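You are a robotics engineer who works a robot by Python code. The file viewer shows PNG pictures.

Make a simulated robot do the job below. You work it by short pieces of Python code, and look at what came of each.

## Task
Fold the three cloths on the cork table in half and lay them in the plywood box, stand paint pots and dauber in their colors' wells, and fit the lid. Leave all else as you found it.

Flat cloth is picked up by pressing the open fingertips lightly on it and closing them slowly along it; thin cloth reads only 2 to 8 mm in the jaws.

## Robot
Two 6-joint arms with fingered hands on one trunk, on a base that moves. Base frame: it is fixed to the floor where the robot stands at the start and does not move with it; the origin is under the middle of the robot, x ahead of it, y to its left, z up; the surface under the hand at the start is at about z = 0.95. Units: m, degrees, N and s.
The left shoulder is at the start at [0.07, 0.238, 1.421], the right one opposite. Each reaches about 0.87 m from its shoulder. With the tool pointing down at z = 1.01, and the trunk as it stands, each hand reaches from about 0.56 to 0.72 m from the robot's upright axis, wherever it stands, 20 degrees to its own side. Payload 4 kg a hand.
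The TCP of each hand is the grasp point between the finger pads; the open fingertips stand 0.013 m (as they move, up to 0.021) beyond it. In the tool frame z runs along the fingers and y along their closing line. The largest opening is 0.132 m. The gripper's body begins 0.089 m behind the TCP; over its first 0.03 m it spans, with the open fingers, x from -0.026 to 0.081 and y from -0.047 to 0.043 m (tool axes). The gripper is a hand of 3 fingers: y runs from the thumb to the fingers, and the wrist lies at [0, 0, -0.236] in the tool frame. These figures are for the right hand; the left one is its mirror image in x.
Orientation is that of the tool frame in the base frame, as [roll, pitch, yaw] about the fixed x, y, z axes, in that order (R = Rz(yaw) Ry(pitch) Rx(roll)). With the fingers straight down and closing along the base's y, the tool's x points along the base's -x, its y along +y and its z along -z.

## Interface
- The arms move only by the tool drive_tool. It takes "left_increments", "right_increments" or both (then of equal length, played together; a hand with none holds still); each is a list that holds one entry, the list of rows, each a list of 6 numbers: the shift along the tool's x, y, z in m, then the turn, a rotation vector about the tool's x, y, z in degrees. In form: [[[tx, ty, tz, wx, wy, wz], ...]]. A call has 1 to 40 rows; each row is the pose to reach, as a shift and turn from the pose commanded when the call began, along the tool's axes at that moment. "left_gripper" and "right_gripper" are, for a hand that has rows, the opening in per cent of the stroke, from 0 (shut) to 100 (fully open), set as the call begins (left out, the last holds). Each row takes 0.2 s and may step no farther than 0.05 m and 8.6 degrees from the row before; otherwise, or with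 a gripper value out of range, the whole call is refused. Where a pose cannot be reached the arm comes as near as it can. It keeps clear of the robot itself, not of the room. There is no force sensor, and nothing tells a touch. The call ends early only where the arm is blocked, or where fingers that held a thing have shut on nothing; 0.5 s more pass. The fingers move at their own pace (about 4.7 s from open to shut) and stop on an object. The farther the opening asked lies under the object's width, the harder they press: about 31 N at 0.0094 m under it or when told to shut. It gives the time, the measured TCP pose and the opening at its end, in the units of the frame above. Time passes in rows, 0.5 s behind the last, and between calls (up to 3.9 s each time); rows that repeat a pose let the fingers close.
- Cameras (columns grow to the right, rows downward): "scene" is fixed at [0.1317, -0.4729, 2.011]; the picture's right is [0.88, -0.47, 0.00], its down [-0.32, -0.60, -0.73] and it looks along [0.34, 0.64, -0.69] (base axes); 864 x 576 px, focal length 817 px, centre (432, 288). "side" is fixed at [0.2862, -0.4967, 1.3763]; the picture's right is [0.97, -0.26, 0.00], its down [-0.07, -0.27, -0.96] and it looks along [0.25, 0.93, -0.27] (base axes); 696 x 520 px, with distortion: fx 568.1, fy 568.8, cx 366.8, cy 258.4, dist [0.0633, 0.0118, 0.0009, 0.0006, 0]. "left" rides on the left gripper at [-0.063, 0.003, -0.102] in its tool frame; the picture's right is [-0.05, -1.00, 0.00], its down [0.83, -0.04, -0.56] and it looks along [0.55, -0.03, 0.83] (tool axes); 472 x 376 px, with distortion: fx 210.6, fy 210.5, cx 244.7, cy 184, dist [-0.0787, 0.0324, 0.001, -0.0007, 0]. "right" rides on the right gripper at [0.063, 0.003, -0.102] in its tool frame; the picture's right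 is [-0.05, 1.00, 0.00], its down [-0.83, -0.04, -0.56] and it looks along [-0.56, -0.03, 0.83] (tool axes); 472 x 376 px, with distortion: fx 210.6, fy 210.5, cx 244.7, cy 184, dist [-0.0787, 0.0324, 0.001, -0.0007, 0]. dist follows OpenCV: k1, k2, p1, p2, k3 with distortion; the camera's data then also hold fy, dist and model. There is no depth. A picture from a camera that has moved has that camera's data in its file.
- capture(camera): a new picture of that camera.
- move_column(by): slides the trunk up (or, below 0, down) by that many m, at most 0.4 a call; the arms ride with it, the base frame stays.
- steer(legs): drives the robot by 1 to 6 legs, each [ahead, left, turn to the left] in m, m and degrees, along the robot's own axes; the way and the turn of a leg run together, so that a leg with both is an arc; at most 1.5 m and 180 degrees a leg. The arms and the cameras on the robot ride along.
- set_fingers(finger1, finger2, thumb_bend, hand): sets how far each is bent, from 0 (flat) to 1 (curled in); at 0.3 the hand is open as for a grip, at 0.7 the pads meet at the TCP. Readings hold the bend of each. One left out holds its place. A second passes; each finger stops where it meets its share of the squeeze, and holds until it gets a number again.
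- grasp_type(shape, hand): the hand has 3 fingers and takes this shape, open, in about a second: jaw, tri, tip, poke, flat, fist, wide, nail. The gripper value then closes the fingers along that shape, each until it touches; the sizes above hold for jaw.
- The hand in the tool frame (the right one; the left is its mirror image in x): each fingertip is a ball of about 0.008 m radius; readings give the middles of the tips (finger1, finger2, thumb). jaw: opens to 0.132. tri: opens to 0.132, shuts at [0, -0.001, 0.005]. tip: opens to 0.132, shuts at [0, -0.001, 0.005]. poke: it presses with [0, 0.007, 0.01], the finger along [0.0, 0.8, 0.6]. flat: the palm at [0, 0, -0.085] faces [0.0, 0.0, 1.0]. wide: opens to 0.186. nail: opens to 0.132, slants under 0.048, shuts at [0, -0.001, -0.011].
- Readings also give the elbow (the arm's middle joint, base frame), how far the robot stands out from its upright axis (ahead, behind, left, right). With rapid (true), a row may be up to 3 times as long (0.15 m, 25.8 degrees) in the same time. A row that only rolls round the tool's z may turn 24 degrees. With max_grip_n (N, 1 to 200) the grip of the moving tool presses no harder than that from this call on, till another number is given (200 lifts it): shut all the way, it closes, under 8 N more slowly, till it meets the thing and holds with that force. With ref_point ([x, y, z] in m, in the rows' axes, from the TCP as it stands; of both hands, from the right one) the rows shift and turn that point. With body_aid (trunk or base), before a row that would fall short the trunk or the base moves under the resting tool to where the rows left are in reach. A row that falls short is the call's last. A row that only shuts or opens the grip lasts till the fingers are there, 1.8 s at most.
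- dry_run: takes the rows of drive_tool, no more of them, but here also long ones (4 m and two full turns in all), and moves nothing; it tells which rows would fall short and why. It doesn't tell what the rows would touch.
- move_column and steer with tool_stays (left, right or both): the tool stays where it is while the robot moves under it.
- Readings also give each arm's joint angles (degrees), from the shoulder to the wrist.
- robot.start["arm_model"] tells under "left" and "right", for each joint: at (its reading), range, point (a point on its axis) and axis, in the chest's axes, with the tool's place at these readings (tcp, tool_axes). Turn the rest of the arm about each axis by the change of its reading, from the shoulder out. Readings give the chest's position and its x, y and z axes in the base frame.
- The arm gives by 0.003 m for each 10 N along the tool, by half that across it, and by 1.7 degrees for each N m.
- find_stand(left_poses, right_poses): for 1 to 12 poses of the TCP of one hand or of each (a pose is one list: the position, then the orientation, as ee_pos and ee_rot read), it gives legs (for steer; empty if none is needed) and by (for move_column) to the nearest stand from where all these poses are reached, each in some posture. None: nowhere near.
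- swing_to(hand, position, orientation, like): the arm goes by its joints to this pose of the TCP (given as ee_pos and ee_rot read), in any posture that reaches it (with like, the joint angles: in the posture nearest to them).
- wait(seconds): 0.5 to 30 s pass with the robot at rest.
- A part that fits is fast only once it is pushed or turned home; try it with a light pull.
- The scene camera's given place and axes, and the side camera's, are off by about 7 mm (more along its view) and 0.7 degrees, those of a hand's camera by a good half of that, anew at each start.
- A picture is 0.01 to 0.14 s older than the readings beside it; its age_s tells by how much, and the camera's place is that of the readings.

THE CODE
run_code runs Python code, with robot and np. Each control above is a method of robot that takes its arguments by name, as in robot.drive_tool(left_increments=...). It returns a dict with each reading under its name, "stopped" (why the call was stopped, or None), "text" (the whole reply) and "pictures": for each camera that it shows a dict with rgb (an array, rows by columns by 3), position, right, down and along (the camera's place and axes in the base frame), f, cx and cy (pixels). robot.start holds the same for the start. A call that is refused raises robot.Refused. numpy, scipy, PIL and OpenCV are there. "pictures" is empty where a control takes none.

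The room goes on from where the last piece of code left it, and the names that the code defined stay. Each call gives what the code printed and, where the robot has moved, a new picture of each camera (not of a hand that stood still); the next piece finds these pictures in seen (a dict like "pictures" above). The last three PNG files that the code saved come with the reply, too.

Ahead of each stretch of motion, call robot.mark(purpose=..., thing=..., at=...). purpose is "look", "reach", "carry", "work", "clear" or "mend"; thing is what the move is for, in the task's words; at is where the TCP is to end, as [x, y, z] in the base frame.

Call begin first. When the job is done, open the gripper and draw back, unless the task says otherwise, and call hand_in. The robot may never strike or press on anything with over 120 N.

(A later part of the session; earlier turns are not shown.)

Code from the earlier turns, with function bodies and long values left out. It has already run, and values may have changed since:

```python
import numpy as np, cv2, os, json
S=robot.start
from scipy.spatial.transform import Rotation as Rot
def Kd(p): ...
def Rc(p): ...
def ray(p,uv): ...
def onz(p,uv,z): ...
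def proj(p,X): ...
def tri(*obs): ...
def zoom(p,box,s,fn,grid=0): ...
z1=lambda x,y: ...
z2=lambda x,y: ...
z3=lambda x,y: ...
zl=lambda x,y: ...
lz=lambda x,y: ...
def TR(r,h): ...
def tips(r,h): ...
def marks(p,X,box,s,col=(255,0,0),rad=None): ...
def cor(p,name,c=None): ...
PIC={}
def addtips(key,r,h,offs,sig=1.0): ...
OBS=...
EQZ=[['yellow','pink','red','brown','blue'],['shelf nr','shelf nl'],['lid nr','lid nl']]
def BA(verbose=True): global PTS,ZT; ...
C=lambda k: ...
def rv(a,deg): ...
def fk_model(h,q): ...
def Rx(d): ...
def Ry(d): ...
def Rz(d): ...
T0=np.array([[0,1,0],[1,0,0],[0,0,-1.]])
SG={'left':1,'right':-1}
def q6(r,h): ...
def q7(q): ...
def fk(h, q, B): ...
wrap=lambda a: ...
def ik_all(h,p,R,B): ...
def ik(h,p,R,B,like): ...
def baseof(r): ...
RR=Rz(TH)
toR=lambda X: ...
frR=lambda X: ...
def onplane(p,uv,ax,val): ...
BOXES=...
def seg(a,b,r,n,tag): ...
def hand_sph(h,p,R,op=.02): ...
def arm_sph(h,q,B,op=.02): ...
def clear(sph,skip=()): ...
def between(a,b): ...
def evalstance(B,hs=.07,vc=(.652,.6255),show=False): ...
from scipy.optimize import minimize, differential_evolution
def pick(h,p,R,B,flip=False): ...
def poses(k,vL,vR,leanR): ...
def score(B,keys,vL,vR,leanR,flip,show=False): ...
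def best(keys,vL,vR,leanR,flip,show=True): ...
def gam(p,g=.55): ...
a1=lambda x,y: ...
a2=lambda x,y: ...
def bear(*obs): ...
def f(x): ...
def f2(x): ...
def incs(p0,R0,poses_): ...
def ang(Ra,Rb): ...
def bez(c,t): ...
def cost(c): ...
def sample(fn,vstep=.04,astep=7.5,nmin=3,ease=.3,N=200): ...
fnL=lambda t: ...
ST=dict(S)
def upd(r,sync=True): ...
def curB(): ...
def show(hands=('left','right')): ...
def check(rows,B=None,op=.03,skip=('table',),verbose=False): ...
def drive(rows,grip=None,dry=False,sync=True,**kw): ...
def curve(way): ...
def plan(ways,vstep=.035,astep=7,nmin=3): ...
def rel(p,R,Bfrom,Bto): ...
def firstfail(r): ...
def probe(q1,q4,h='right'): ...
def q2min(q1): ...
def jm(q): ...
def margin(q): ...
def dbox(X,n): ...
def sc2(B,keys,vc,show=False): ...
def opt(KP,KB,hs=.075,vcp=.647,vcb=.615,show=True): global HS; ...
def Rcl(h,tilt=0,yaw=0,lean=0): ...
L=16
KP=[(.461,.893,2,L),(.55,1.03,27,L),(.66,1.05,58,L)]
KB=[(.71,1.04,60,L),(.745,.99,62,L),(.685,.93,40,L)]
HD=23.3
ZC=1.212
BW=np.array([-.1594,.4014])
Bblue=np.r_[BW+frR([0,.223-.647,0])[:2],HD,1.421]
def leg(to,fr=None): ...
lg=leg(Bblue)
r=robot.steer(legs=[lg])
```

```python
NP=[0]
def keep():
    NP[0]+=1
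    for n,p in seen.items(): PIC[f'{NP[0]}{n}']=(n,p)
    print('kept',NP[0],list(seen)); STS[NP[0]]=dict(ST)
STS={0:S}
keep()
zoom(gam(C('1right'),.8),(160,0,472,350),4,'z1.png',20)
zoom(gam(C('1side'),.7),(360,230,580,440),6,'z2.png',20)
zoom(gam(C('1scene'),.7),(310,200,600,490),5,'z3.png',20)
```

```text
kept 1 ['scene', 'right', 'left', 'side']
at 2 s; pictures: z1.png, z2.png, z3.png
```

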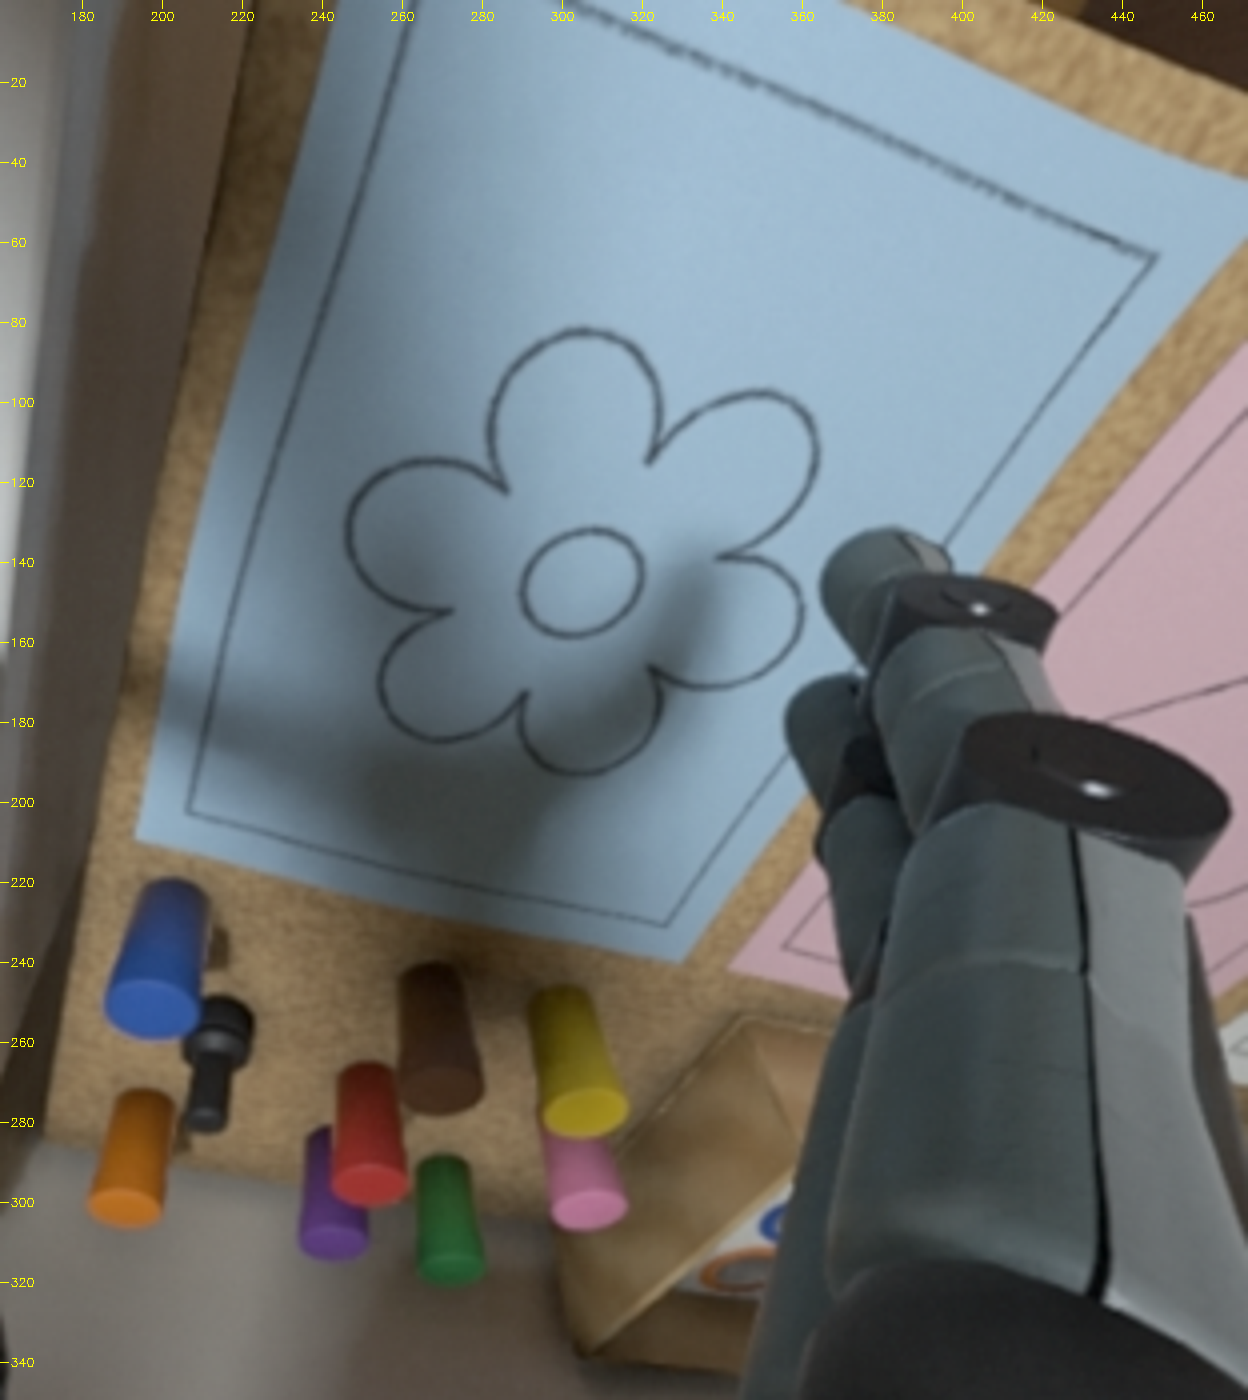

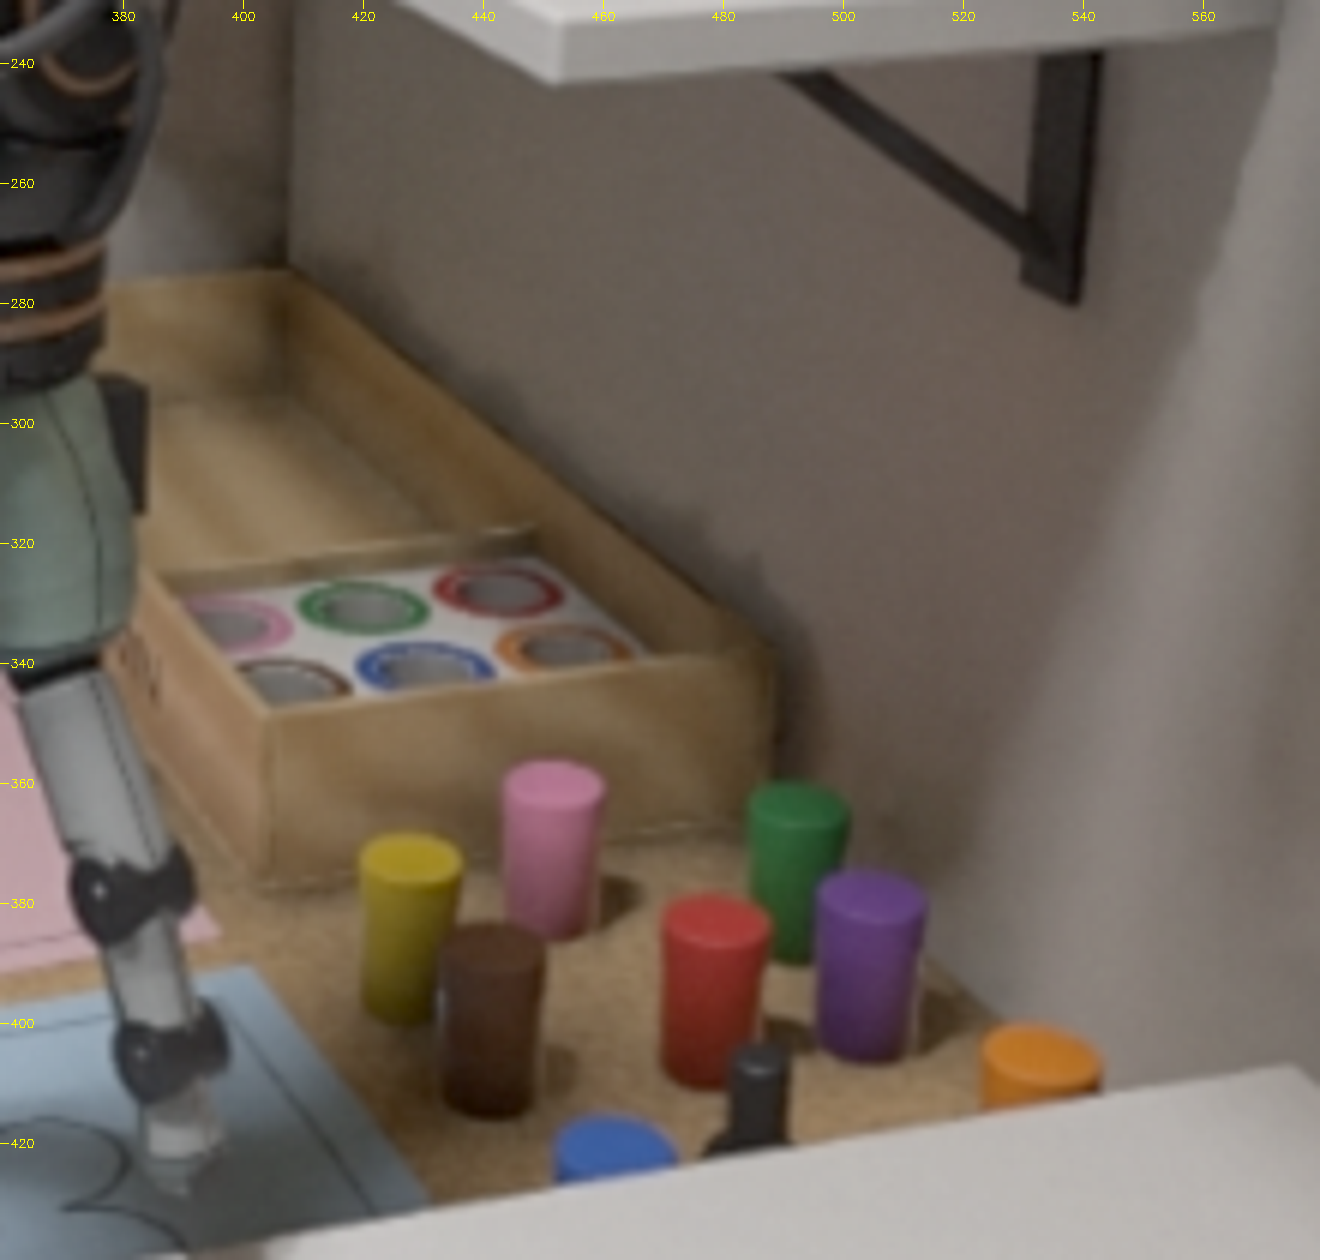

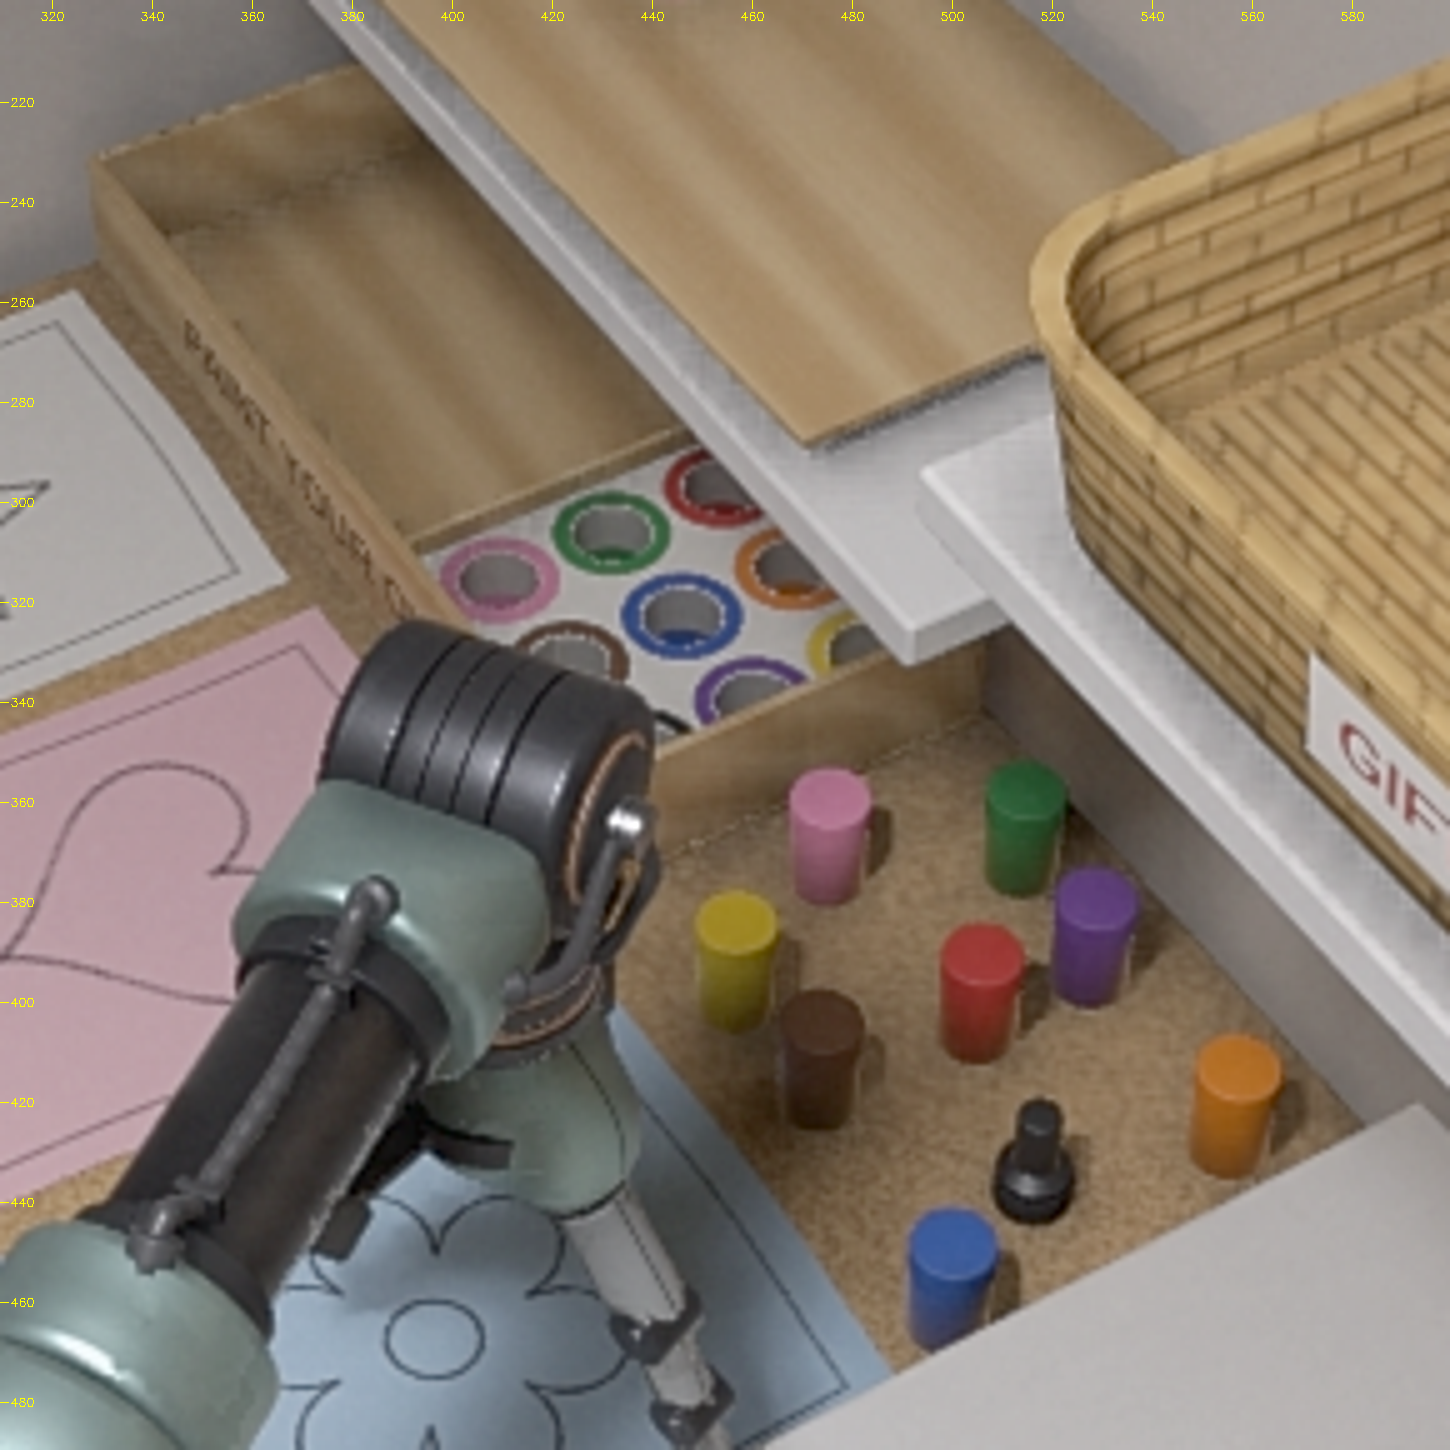

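```python
def Z(x0,y0,s): return lambda x,y:(x0+x/s-.5+.5/s,y0+y/s-.5+.5/s)
zr,zs,zc_=Z(160,0,4),Z(360,230,6),Z(310,200,5)
pots=['yellow','pink','red','brown','blue','green','purple','orange']
OBS[:]=[o for o in OBS if o[1] not in pots]
def add(key,zf,d,sig=.5):
    for n,uv in d.items(): OBS.append((key,n,zf(*uv),sig))
add('1scene',zc_,{'yellow':(737,921),'pink':(830,798),'red':(982,954),'brown':(821,1020),'blue':(953,1241),'green':(1025,790),'purple':(1096,898),'orange':(1238,1066),'dauber':(1041,1114),'T flower':(434,1353),
   'w pink':(499,580),'w green':(611,532),'w blue':(682,615),'w red':(722,486),'w orange':(794,566),'T blue ifr':(849,1387),'T pink ifl':(300,645),'box nl top':(92,160)},.4)
add('1side',zs,{'yellow':(411,857),'pink':(554,782),'red':(716,920),'brown':(493,949),'blue':(614,1143),'green':(799,804),'purple':(873,895),'orange':(1042,1052),'dauber':(762,1054),
   'w green':(364,608),'w blue':(426,672),'w red':(499,592),'w orange':(566,650),'box nr top':(266,714),'box br top':(777,647),'box bl top':(288,269)},.4)
add('1right',zr,{'yellow':(585,1112),'pink':(589,1209),'red':(371,1184),'brown':(443,1090),'blue':(152,1009),'green':(451,1268),'purple':(334,1241),'orange':(126,1207),'dauber':(205,1123),
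   'T blue fl':(683,963),'T pink fr':(727,969),'T blue ifr':(189,812),'T blue ifl':(667,926),'T blue inl':(1158,256),'box nr bot':(745,1014),'box br top':(582,1355),
   'T fn1':(648,465),'T fn2':(717,557),'T fn3':(649,665),'T fn4':(527,691),'T fn5':(454,611),'T fn6':(509,493),'T blue fr':(135,837)},.5)
add('0scene',z1,{'T blue ifl':(713,616),'T blue inl':(370,774),'T fn1':(563,831),'T fn2':(564,775),'T fn3':(622,751),'T fn4':(677,776),'T fn5':(676,832),'T fn6':(618,857),'box nr top':(718,468)},.6)
EQZ[0]=pots; EQZ.append(['w pink','w green','w blue','w red','w orange']); EQZ.append(['box nr top','box br top','box bl top','box nl top'])
BA(False)
for n in PTS: print(n,toR(PTS[n]))
```

```text
rms 0.4999603943656005 zt 0.8830151720001258 +- 0.0011435372540126137
scene [ 3.8899 -2.8149  0.3596] [0.1262 0.0869 0.1566]
side [-1.1671  0.3551 -2.0229] [-0.1685  0.132  -0.173 ]
left [-0.4217  0.9999 -1.1444] [ 0.0189 -0.3633 -0.2564]
right [-2.0167  0.7338 -0.757 ] [-0.0991 -0.3164  0.2208]
  off 1scene T flower [ 0.1985 -2.0313]
T blue fl [0.5865 0.319  0.8826]
T blue fr [0.585  0.1186 0.883 ]
T blue ifl [0.5711 0.3042 0.8828]
T blue ifr [0.5692 0.1333 0.883 ]
T blue inl [0.3525 0.3054 0.8833]
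T blue nl [0.3386 0.3204 0.8833]
T flower [0.4619 0.2168 0.8828]
T fn1 [0.4284 0.2194 0.8828]
T fn2 [0.4445 0.2487 0.8831]
T fn3 [0.4792 0.2469 0.883 ]
T fn4 [0.4974 0.2172 0.883 ]
T fn5 [0.48   0.1878 0.8828]
T fn6 [0.4455 0.1894 0.8829]
T heart notch [0.4909 0.4341 0.8833]
T heart tip [0.406  0.4377 0.8833]
T pink fr [0.5835 0.337  0.8834]
T pink ifl [0.5712 0.5207 0.883 ]
T pink nl [0.3382 0.538  0.8827]
T pink nr [0.3362 0.3393 0.8832]
T star bl [0.4116 0.6915 0.883 ]
T star br [0.4114 0.6179 0.883 ]
T star l [0.4821 0.7126 0.883 ]
T star r [0.4808 0.5903 0.883 ]
T star top [0.527  0.6509 0.8831]
T white nl [0.3391 0.7555 0.883 ]
T white nr [0.3367 0.557  0.8831]
blue [0.6092 0.1374 0.9285]
box bl top [0.7684 0.7605 0.9418]
box br top [0.7741 0.3586 0.9418]
box nl top [0.6029 0.7599 0.9418]
box nr bot [0.6071 0.3605 0.8817]
box nr top [0.605  0.3569 0.9419]
brown [0.6222 0.2348 0.9278]
dauber [0.6628 0.1641 0.929 ]
green [0.7412 0.2849 0.928 ]
knob [0.6833 0.4348 1.2358]
lid nl [0.5949 0.6351 1.2113]
lid nr [0.6017 0.227  1.2112]
orange [0.7312 0.1472 0.9281]
pink [0.6795 0.3174 0.928 ]
purple [0.7334 0.2312 0.9279]
red [0.6855 0.2308 0.9279]
shelf nl [0.5927 0.7136 1.1989]
shelf nr [0.5913 0.1584 1.1989]
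upper shelf [0.5418 0.0917 1.3397]
w blue [0.6911 0.4361 0.9104]
w green [0.6911 0.4886 0.9105]
w orange [0.7417 0.4369 0.9105]
w pink [0.6411 0.488  0.9105]
w red [0.7413 0.4884 0.9105]
white table c [0.3134 0.0916 0.952 ]
yellow [0.6209 0.2861 0.928 ]
at 2 s; pictures: none, as the robot has not moved
```

```python
BOXES.update({'bfront':([.604,.357,.88],[.610,.761,.942]),'bback':([.767,.357,.88],[.773,.761,.942]),'bleft':([.604,.755,.88],[.773,.761,.942]),'bright':([.604,.357,.88],[.773,.363,.942]),'bdiv':([.605,.515,.88],[.773,.523,.922])})
print('divider top',onplane(C('1side'),zs(535,527),0,.767),onplane(C('1scene'),zc_(415,540),0,.61),'bracket',onplane(C('1side'),zs(1080,303),0,.776),onplane(C('1side'),zs(800,72),1,.245))
B=curB(); Blow=np.r_[B[:3],ZC]
UM=.4615
tgt={'left':(frR([UM,.298,.93]),Rcl('left',2)),'right':(frR([UM,.148,.93]),Rcl('right',4,lean=16))}
QT={h:pick(h,*tgt[h],Blow) for h in SG}; print(QT)
q0=q6(ST,'left'); qL=QT['left']; p0=fk('left',q0,B)['p']
def swingcost(qm,verbose=False):
    c=0; pm=fk('left',qm,B)['p']; d=(pm-p0)/np.linalg.norm(pm-p0); prev=None; Ltot=0
    Q=[q0+(qm-q0)*t for t in np.linspace(0,1,9)]+[qm+(qL-qm)*t for t in np.linspace(0,1,7)[1:]]
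    for i,q in enumerate(Q):
        f_=fk('left',q,B); dev=np.linalg.norm(np.cross(f_['p']-p0,d))
        if prev is not None: Ltot+=np.linalg.norm(f_['p']-prev['p'])+ang(f_['R'],prev['R'])/57.3*.15
        prev=f_
        for k in('p','W','E'):
            X=toR(f_[k]); c+=max(0,X[1]-.62)**2*300+max(0,X[0]-.48)**2*300+max(0,.29-X[1])**2*300*(k!='E')+max(0,1.1-X[2])**2*300
        if i<9: c+=max(0,dev-.15)**2*300+max(0,min(p0[2],pm[2])-.03-f_['p'][2])**2*300
        if verbose: sp=arm_sph('left',q,B,.132); print(q.round(0),toR(f_['p']).round(3),round(dev,3),clear(sp),between(sp,arm_sph('right',q6(ST,'right'),B,.132)))
    c+=max(0,qm[1]-55)**2*.01+max(0,qm[4]+35)**2*.01
    return c+Ltot
s=minimize(swingcost,np.array([0,50,110,0,-40,-50.]),method='Powell',options=dict(maxfev=1500)); qm=s.x; print(s.fun); swingcost(qm,True)
```

```text
divider top [0.767  0.5152 0.9212] [0.61   0.4957 0.941 ] bracket [0.776  0.222  1.0967] [0.703  0.245  1.1586]
{'left': array([  64.3097,  -15.1531,   41.57  ,   -6.4815, -104.5747,   -8.482 ]), 'right': array([  43.7726,  -17.7114,   78.1098,   -1.2333, -111.3979,   30.3402])}
1.5394116561352813
[  4. 118. 107. -62.  87. -76.] [0.073 0.562 1.332] 0.0 (0.1389, 'door', 'finger') (0.324, 'sh', 'upper')
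[  5. 101. 105. -66.  71. -72.] [0.154 0.558 1.287] 0.02 (0.1393, 'door', 'wrist') (0.324, 'sh', 'upper')
[  6.  84. 104. -70.  56. -69.] [0.231 0.549 1.268] 0.026 (0.1264, 'door', 'wrist') (0.324, 'sh', 'upper')
[  7.  68. 102. -75.  41. -66.] [0.295 0.543 1.267] 0.043 (0.1354, 'door', 'wrist') (0.3234, 'tip', 'wrist')
[  8.  51. 101. -79.  26. -63.] [0.342 0.543 1.271] 0.064 (0.1425, 'frame', 'cam') (0.324, 'sh', 'upper')
[  8.  34.  99. -83.  11. -60.] [0.37  0.545 1.27 ] 0.077 (0.1581, 'frame', 'cam') (0.324, 'sh', 'upper')
[  9.  18.  98. -87.  -5. -56.] [0.383 0.542 1.258] 0.073 (0.1584, 'shelf', 'tip') (0.2908, 'finger', 'wrist')
[ 10.   1.  96. -91. -20. -53.] [0.384 0.524 1.234] 0.047 (0.143, 'shelf', 'tip') (0.2337, 'wrist', 'finger')
[ 11. -16.  95. -96. -35. -50.] [0.378 0.484 1.205] 0.0 (0.1394, 'shelf', 'tip') (0.1582, 'wrist', 'fore')
[ 20. -16.  86. -81. -47. -43.] [0.408 0.498 1.173] 0.03 (0.1053, 'shelf', 'tip') (0.1162, 'wrist', 'wrist')
[ 29. -15.  77. -66. -58. -36.] [0.438 0.491 1.138] 0.047 (0.0793, 'shelf', 'tip') (0.0806, 'wrist', 'wrist')
[ 38. -15.  68. -51. -70. -29.] [0.463 0.462 1.11 ] 0.056 (0.0602, 'shelf', 'finger') (0.0587, 'wrist', 'wrist')
[ 46. -15.  59. -36. -81. -22.] [0.477 0.416 1.098] 0.071 (0.0496, 'shelf', 'finger') (0.0578, 'wrist', 'wrist')
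[ 55. -15.  50. -21. -93. -15.] [0.477 0.358 1.107] 0.107 (0.0413, 'shelf', 'finger') (0.049, 'cam', 'wrist')
[  64.  -15.   42.   -6. -105.   -8.] [0.462 0.298 1.139] 0.16 (0.0431, 'shelf', 'finger') (0.0115, 'cam', 'wrist')
at 2 s; pictures: none, as the robot has not moved
```

```python
def sc_(qm): return swingcost(qm)+max(0,q2min(qm[0])+7-qm[1])**2*.05+max(0,qm[4]+40)**2*.01
s=minimize(sc_,np.array([15,0,92,-80,-40,-50.]),method='Powell',options=dict(maxfev=1500)); qm=s.x; print(s.fun); swingcost(qm,True)
f_=fk('left',qm,B)
ok=all(clear(arm_sph('left',q0+(qm-q0)*t,B,.132))[0]>.08 for t in np.linspace(0,1,20))
if ok:
    robot.mark(purpose='reach',thing='blue cloth',at=[float(v) for v in f_['p']])
    try:
        r=robot.swing_to(hand='left',position=[float(v) for v in f_['p']],orientation=[float(v) for v in Rot.from_matrix(f_['R']).as_euler('xyz',True)],like=q7(qm)); upd(r); show()
    except robot.Refused as e: print('refused',e)
```

```text
1.6089791567064797
[  4. 118. 107. -62.  87. -76.] [0.073 0.562 1.332] 0.0 (0.1389, 'door', 'finger') (0.324, 'sh', 'upper')
[  6. 102. 105. -66.  71. -72.] [0.155 0.566 1.296] 0.006 (0.1354, 'door', 'finger') (0.324, 'sh', 'upper')
[  7.  87. 103. -71.  55. -69.] [0.232 0.567 1.284] 0.016 (0.1215, 'door', 'wrist') (0.324, 'sh', 'upper')
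[  8.  72. 101. -75.  39. -66.] [0.293 0.573 1.288] 0.043 (0.1222, 'door', 'wrist') (0.324, 'sh', 'upper')
[  9.  57.  99. -80.  23. -63.] [0.335 0.584 1.296] 0.068 (0.1153, 'frame', 'cam') (0.324, 'sh', 'upper')
[ 10.  42.  97. -84.   8. -60.] [0.358 0.596 1.296] 0.081 (0.1191, 'frame', 'cam') (0.324, 'sh', 'upper')
[ 11.  26.  95. -89.  -8. -57.] [0.365 0.601 1.283] 0.076 (0.1425, 'frame', 'cam') (0.324, 'sh', 'upper')
[ 12.  11.  93. -93. -24. -54.] [0.361 0.59  1.257] 0.049 (0.1619, 'frame', 'tip') (0.2831, 'wrist', 'wrist')
[ 13.  -4.  92. -97. -40. -51.] [0.35  0.556 1.223] 0.0 (0.1677, 'shelf', 'tip') (0.2017, 'wrist', 'finger')
[ 22.  -6.  83. -82. -51. -44.] [0.374 0.574 1.187] 0.031 (0.1371, 'shelf', 'tip') (0.1685, 'wrist', 'wrist')
[ 30.  -8.  75. -67. -61. -37.] [0.403 0.564 1.147] 0.053 (0.1096, 'shelf', 'tip') (0.1316, 'wrist', 'wrist')
[ 39. -10.  67. -52. -72. -30.] [0.433 0.526 1.114] 0.077 (0.0836, 'shelf', 'finger') (0.1023, 'wrist', 'wrist')
[ 47. -11.  58. -37. -83. -23.] [0.458 0.462 1.098] 0.12 (0.0651, 'shelf', 'finger') (0.0872, 'wrist', 'wrist')
[ 56. -13.  50. -22. -94. -16.] [0.469 0.382 1.106] 0.183 (0.0488, 'shelf', 'finger') (0.0698, 'cam', 'wrist')
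[  64.  -15.   42.   -6. -105.   -8.] [0.462 0.298 1.139] 0.258 (0.0431, 'shelf', 'finger') (0.0115, 'cam', 'wrist')
refused it found no way there; nothing moved
at 2 s; pictures: scene, side
```

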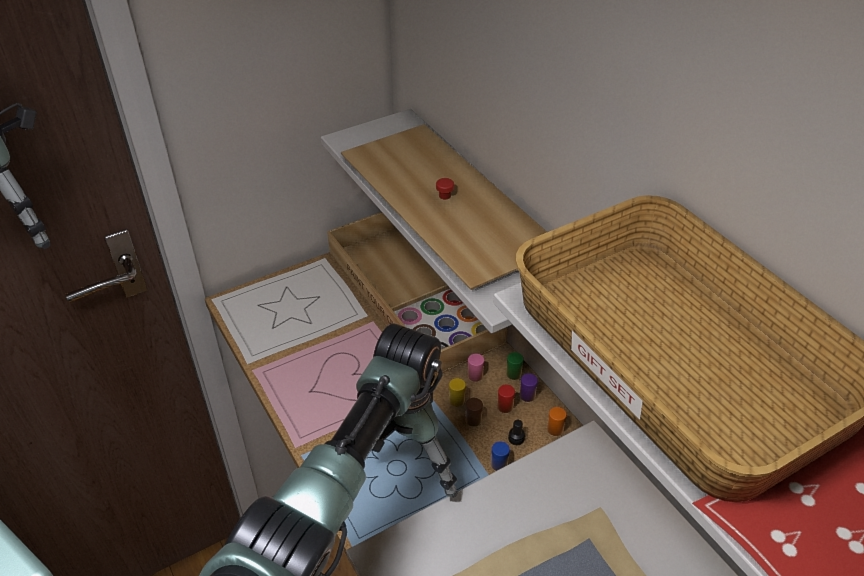

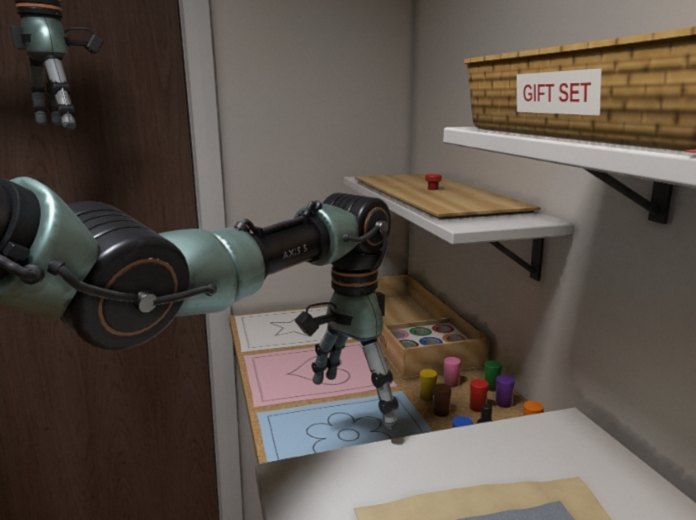

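```python
def tryswing(h,qm,minc=.06):
    B=curB(); q0=q6(ST,h); f_=fk(h,np.array(qm,float),B); p0=fk(h,q0,B)['p']; d=(f_['p']-p0)/np.linalg.norm(f_['p']-p0)
    Q=[q0+(qm-q0)*t for t in np.linspace(0,1,20)]
    cl=min(clear(arm_sph(h,q,B,.132))[0] for q in Q); dev=max(np.linalg.norm(np.cross(fk(h,q,B)['p']-p0,d)) for q in Q); zmin=min(fk(h,q,B)['p'][2] for q in Q)
    print(qm,toR(f_['p']).round(3),toR(f_['R'][:,2]).round(2),'clear',cl,'dev',round(dev,3),'zmin',round(zmin,3))
    if cl<minc: return False
    robot.mark(purpose='reach',thing='blue cloth',at=[float(v) for v in f_['p']])
    try:
        r=robot.swing_to(hand=h,position=[float(v) for v in f_['p']],orientation=[float(v) for v in Rot.from_matrix(f_['R']).as_euler('xyz',True)],like=q7(qm)); upd(r); show(); return True
    except robot.Refused as e: print('  refused',e); return False
for qm in ([20,5,85,-70,-40,-45],[15,15,90,-70,-30,-50],[10,25,95,-50,-30,-50],[5,35,100,-30,-30,-50],[0,45,105,-20,-25,-55]):
    if tryswing('left',np.array(qm,float)): break
```

```text
[ 20.   5.  85. -70. -40. -45.] [0.374 0.622 1.193] [0.51 0.86 0.04] clear 0.0696 dev 0.128 zmin 1.193
  refused it found no way there; nothing moved
[ 15.  15.  90. -70. -30. -50.] [0.353 0.644 1.227] [0.62 0.76 0.18] clear 0.0827 dev 0.097 zmin 1.227
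  refused it found no way there; nothing moved
[ 10.  25.  95. -50. -30. -50.] [0.323 0.669 1.216] [0.68 0.73 0.1 ] clear 0.0514 dev 0.132 zmin 1.216
[  5.  35. 100. -30. -30. -50.] [0.303 0.675 1.21 ] [ 0.75  0.66 -0.  ] clear 0.0386 dev 0.157 zmin 1.21
[  0.  45. 105. -20. -25. -55.] [0.298 0.655 1.231] [ 0.85  0.53 -0.  ] clear 0.0539 dev 0.153 zmin 1.231
at 2 s; pictures: scene, side
```

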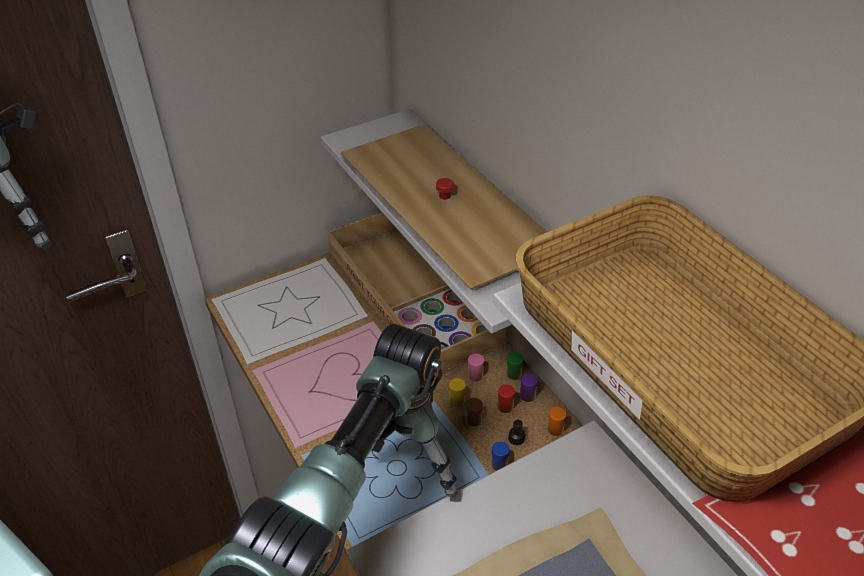

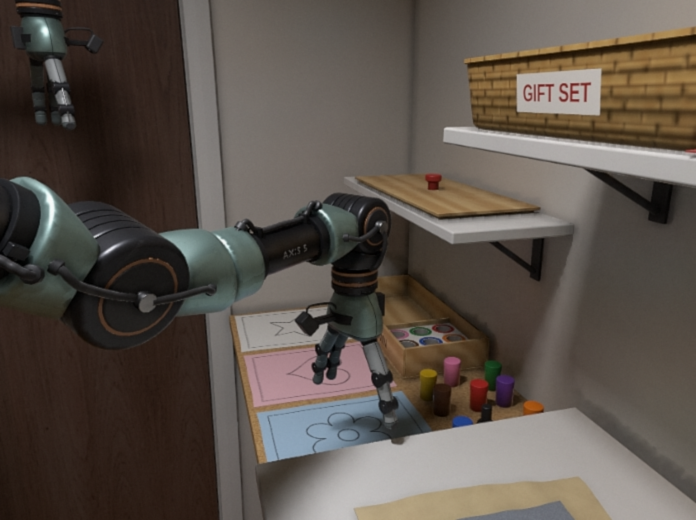

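```python
for qm in ([0,5,110,0,-70,-45],[-10,20,120,10,-55,-55],[-18,31,125,16,-45,-60],[-25,49,125,16,-34,-61],[-29,67,122,12,-20,-60]):
    if tryswing('left',np.array(qm,float)): break
```

```text
[  0.   5. 110.   0. -70. -45.] [0.288 0.437 1.001] [ 0.58  0.29 -0.76] clear 0.0954 dev 0.221 zmin 1.001
t 8.8 stopped None base [-0.1386, -0.0244, 22.7] chest [-0.1375 -0.0219 22.7239  1.421 ]
  left room [0.2881 0.4366 1.0003] z-axis [ 0.581  0.285 -0.762] y-axis [ 0.765 -0.511  0.392] open 0.1318 q [ -0.1   5.6 110.2   0.5 -69.9 -44.8] tips [[-0.0118, 0.0738, 0.0053], [0.0123, 0.0737, 0.0052], [-0.0004, -0.0752, 0.0044]]
  right room [0.4559 0.1516 0.9862] z-axis [-0.001 -0.002 -1.   ] y-axis [-0.347  0.938 -0.002] open 0.1318 q [ 46.7 -19.5  44.8 -13.3 -93.1 -76.3] tips [[0.0123, 0.0742, 0.0043], [-0.0119, 0.0733, 0.0052], [-0.0003, -0.0755, 0.0033]]
at 9 s; pictures: scene, left, side
```

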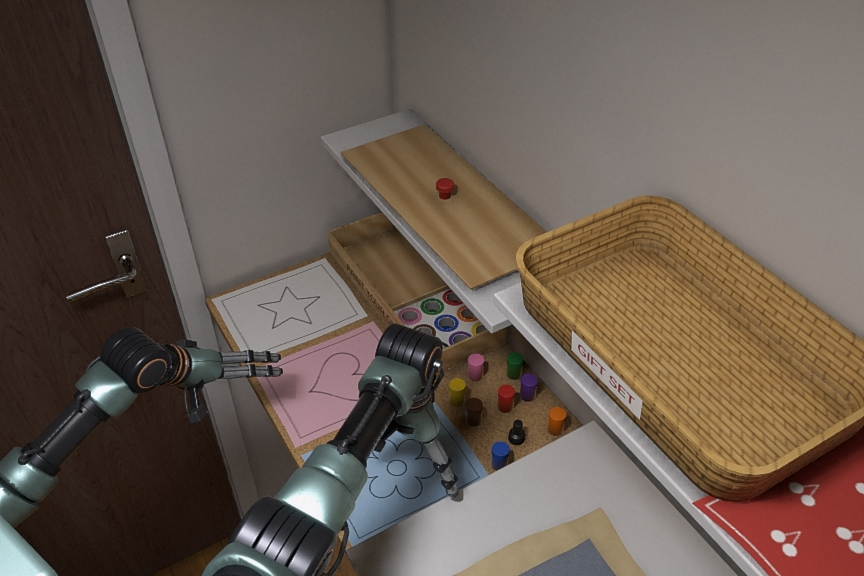

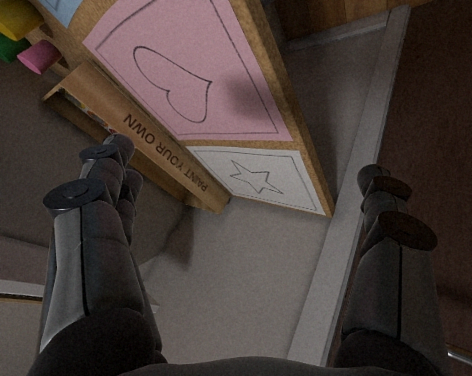

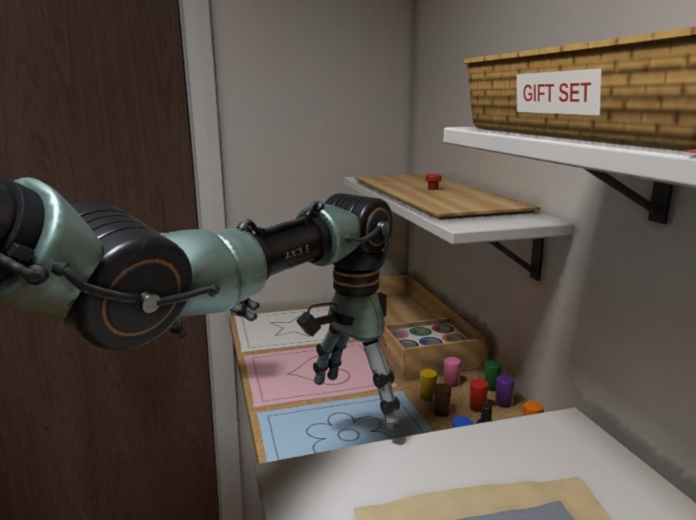

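```python
keep()
B=curB()
for zc in (1.3,1.27,1.25,1.23,1.21):
    print(zc,[ik(h,*TR(ST,h),np.r_[B[:3],zc],q6(ST,h)).round(0) for h in SG],[pick(h,*tgt[h],np.r_[B[:3],zc]).round(0) for h in SG])
def optfix(keys,vc,hd,zc,show=False):
    s=differential_evolution(lambda x:-sc2(np.r_[x,hd,zc],keys,vc),[(-.25,.05),(vc-.33,vc-.15)],maxiter=30,popsize=10,seed=1,tol=.005,polish=False)
    if show: sc2(np.r_[s.x,hd,zc],keys,vc,True)
    return s.x,round(-s.fun,1)
KB=[(.71,1.04,60,L),(.745,.99,62,L),(.685,.93,40,L)]
for zc in (1.21,1.24,1.27):
  for hd in (22.7,25,27):
    print(zc,hd,optfix(KP,.647,hd,zc),optfix(KB,.635,hd,zc))
```

```text
kept 2 ['scene', 'right', 'left', 'side']
1.3 [array([  9.,   8., 123.,   3., -92., -44.]), array([  51.,  -22.,   59.,  -15., -111.,  -78.])] [array([ 60., -14.,  33.,  -7., -92.,  -8.]), array([  37.,  -17.,   73.,   -1., -100.,   28.])]
1.27 [array([ 13.,   8., 125.,   3., -98., -44.]), array([  53.,  -22.,   60.,  -15., -115.,  -78.])] [array([ 61., -15.,  38.,  -7., -97.,  -9.]), array([  39.,  -17.,   75.,   -2., -104.,   29.])]
1.25 [array([  16.,    8.,  126.,    4., -102.,  -44.]), array([  55.,  -22.,   61.,  -14., -117.,  -78.])] [array([  61.,  -15.,   40.,   -7., -100.,   -9.]), array([  40.,  -18.,   77.,   -2., -107.,   29.])]
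1.23 [array([  19.,    8.,  127.,    4., -105.,  -44.]), array([  57.,  -22.,   61.,  -14., -120.,  -78.])] [array([  62.,  -15.,   42.,   -7., -103.,   -9.]), array([  42.,  -18.,   78.,   -2., -109.,   30.])]
1.21 [array([  22.,    9.,  127.,    5., -109.,  -44.]), array([  59.,  -22.,   61.,  -13., -122.,  -78.])] [array([  64.,  -15.,   43.,   -7., -105.,   -9.]), array([  44.,  -18.,   79.,   -2., -112.,   30.])]
1.21 22.7 (array([-0.1623,  0.402 ]), np.float64(7.8)) (array([-0.0855,  0.4027]), np.float64(3.6))
1.21 25 (array([-0.1519,  0.3868]), np.float64(6.8)) (array([-0.0736,  0.4013]), np.float64(4.7))
1.21 27 (array([-0.1424,  0.3744]), np.float64(5.9)) (array([-0.0628,  0.3998]), np.float64(5.7))
1.24 22.7 (array([-0.159 ,  0.4228]), np.float64(9.3)) (array([-0.0804,  0.4258]), np.float64(4.7))
1.24 25 (array([-0.1491,  0.4077]), np.float64(8.4)) (array([-0.0697,  0.4153]), np.float64(4.5))
1.24 27 (array([-0.1401,  0.3949]), np.float64(7.7)) (array([-0.0609,  0.4013]), np.float64(3.3))
1.27 22.7 (array([-0.1538,  0.4374]), np.float64(9.6)) (array([-0.0757,  0.4335]), np.float64(3.3))
1.27 25 (array([-0.1443,  0.4223]), np.float64(8.8)) (array([-0.0658,  0.4174]), np.float64(1.9))
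1.27 27 (array([-0.1359,  0.4069]), np.float64(7.7)) (array([-0.0567,  0.4037]), np.float64(0.6))
at 9 s; pictures: none, as the robot has not moved
```

```python
ZC=1.24; dz=B[3]-ZC
tgt={'left':(frR([UM,.298,.935+dz]),Rcl('left',1)),'right':(frR([UM,.148,.935+dz]),Rcl('right',3,lean=16))}
rows=plan({'left':[tgt['left']],'right':[tgt['right']]}); check(rows,op=.09); drive(rows,dry=True)
```

```text
rows 19 {'left': [(0.0611, 'shelf', 'finger', 18), (1.6, 8, array([ 26., -12.,  93., -16., -97., -36.]))], 'right': [(0.017, 'white', 'tip', 0), (0.4, 0, array([ 47., -19.,  45., -13., -93., -75.]))]} between (0.0133, 'cam', 'cam', 18)
  DRY every row is in reach
left fingertips at the last pose, as now bent (base frame): [[0.523, 0.309, 1.113], [0.522, 0.333, 1.113], [0.374, 0.314, 1.111]]
right fingertips at the last pose, as now bent (base frame): [[0.527, 0.182, 1.12], [0.528, 0.159, 1.113], [0.379, 0.164, 1.109]]
at 9 s; pictures: scene, side
```

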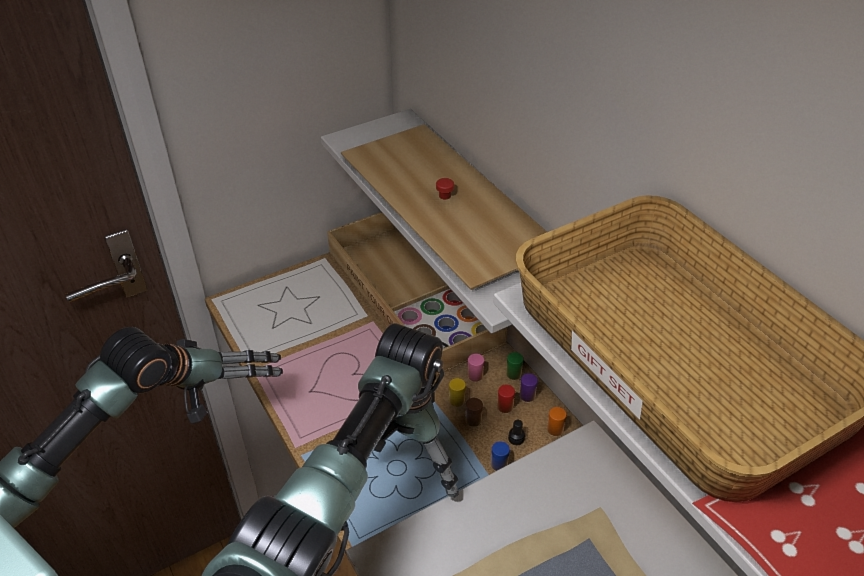

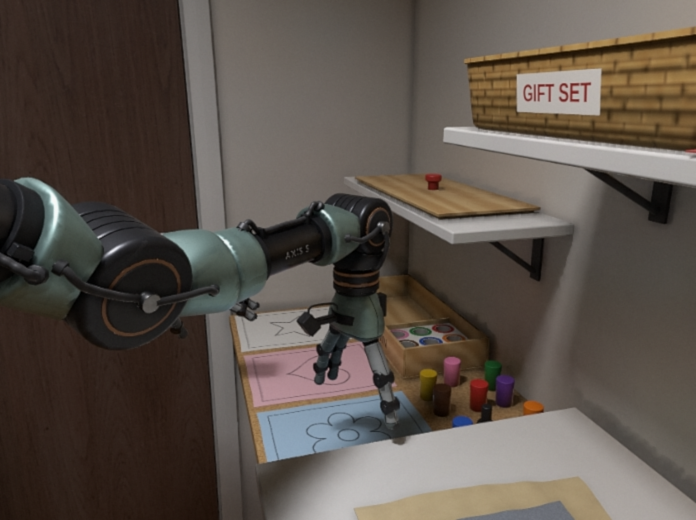

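```python
tgt['left']=(frR([UM,.300,.935+dz]),Rcl('left',1))
rows=plan({'left':[tgt['left']],'right':[tgt['right']]})
robot.mark(purpose='reach',thing='blue cloth',at=[float(v) for v in frR([UM,.223,.935+dz])])
drive(rows,{'left':.065,'right':.065}); show()
```

```text
t 13.8 stopped None base [-0.1386, -0.0244, 22.7] chest [-0.1357 -0.0222 22.7239  1.421 ]
  left room [0.4619 0.3001 1.1165] z-axis [ 0.014  0.002 -1.   ] y-axis [ 1.    -0.     0.014] open 0.065 q [  63.8  -14.7   38.9   -6.7 -102.4   -8.6] tips [[-0.0115, 0.0403, 0.0056], [0.0115, 0.0397, 0.0049], [-0.0004, -0.0423, 0.0042]]
  right room [0.4595 0.1468 1.117 ] z-axis [ 0.046  0.278 -0.96 ] y-axis [0.999 0.003 0.049] open 0.0653 q [  41.9  -17.5   77.5   -0.7 -109.8   30.1] tips [[0.0117, 0.04, 0.0042], [-0.0121, 0.0405, 0.0049], [-0.0007, -0.0415, 0.0049]]
at 14 s; pictures: scene, right, left, side
```

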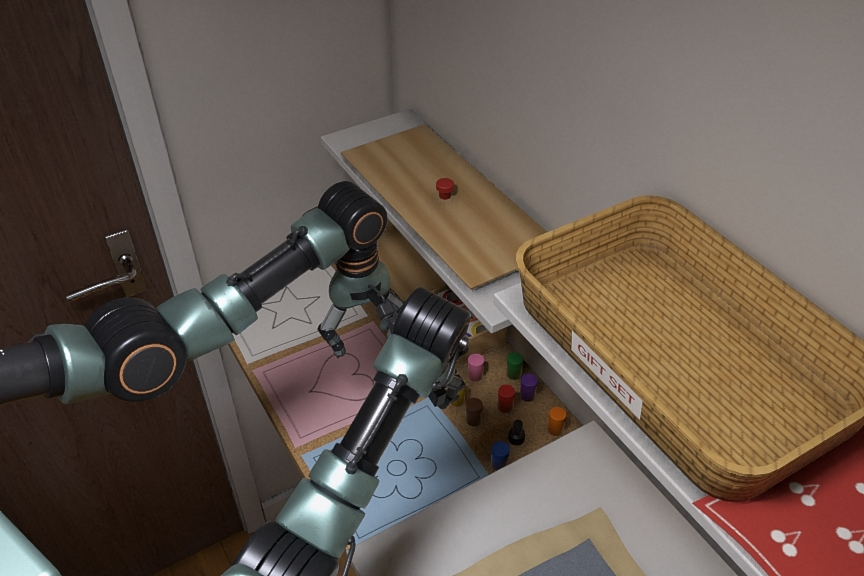

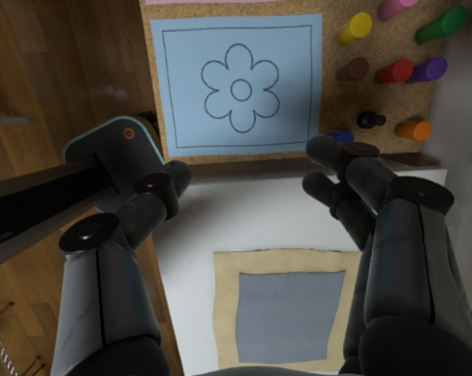

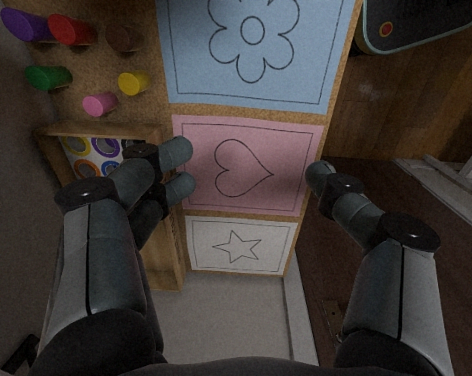

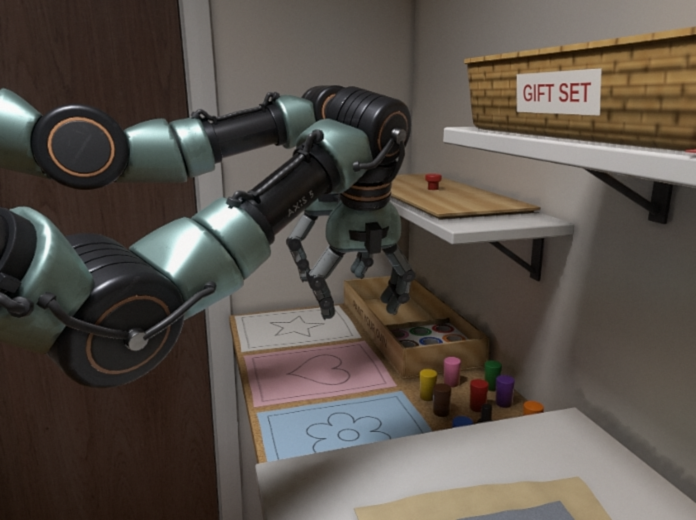

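```python
keep()
zoom(gam(C('3side'),.6),(270,180,440,330),7,'z1.png',20)
zoom(gam(C('3right'),.7),(130,0,472,220),4.5,'z2.png',20)
zoom(gam(C('3left'),.6),(0,0,380,300),4,'z3.png',20)
```

```text
kept 3 ['scene', 'right', 'left', 'side']
at 14 s; pictures: z1.png, z2.png, z3.png
```

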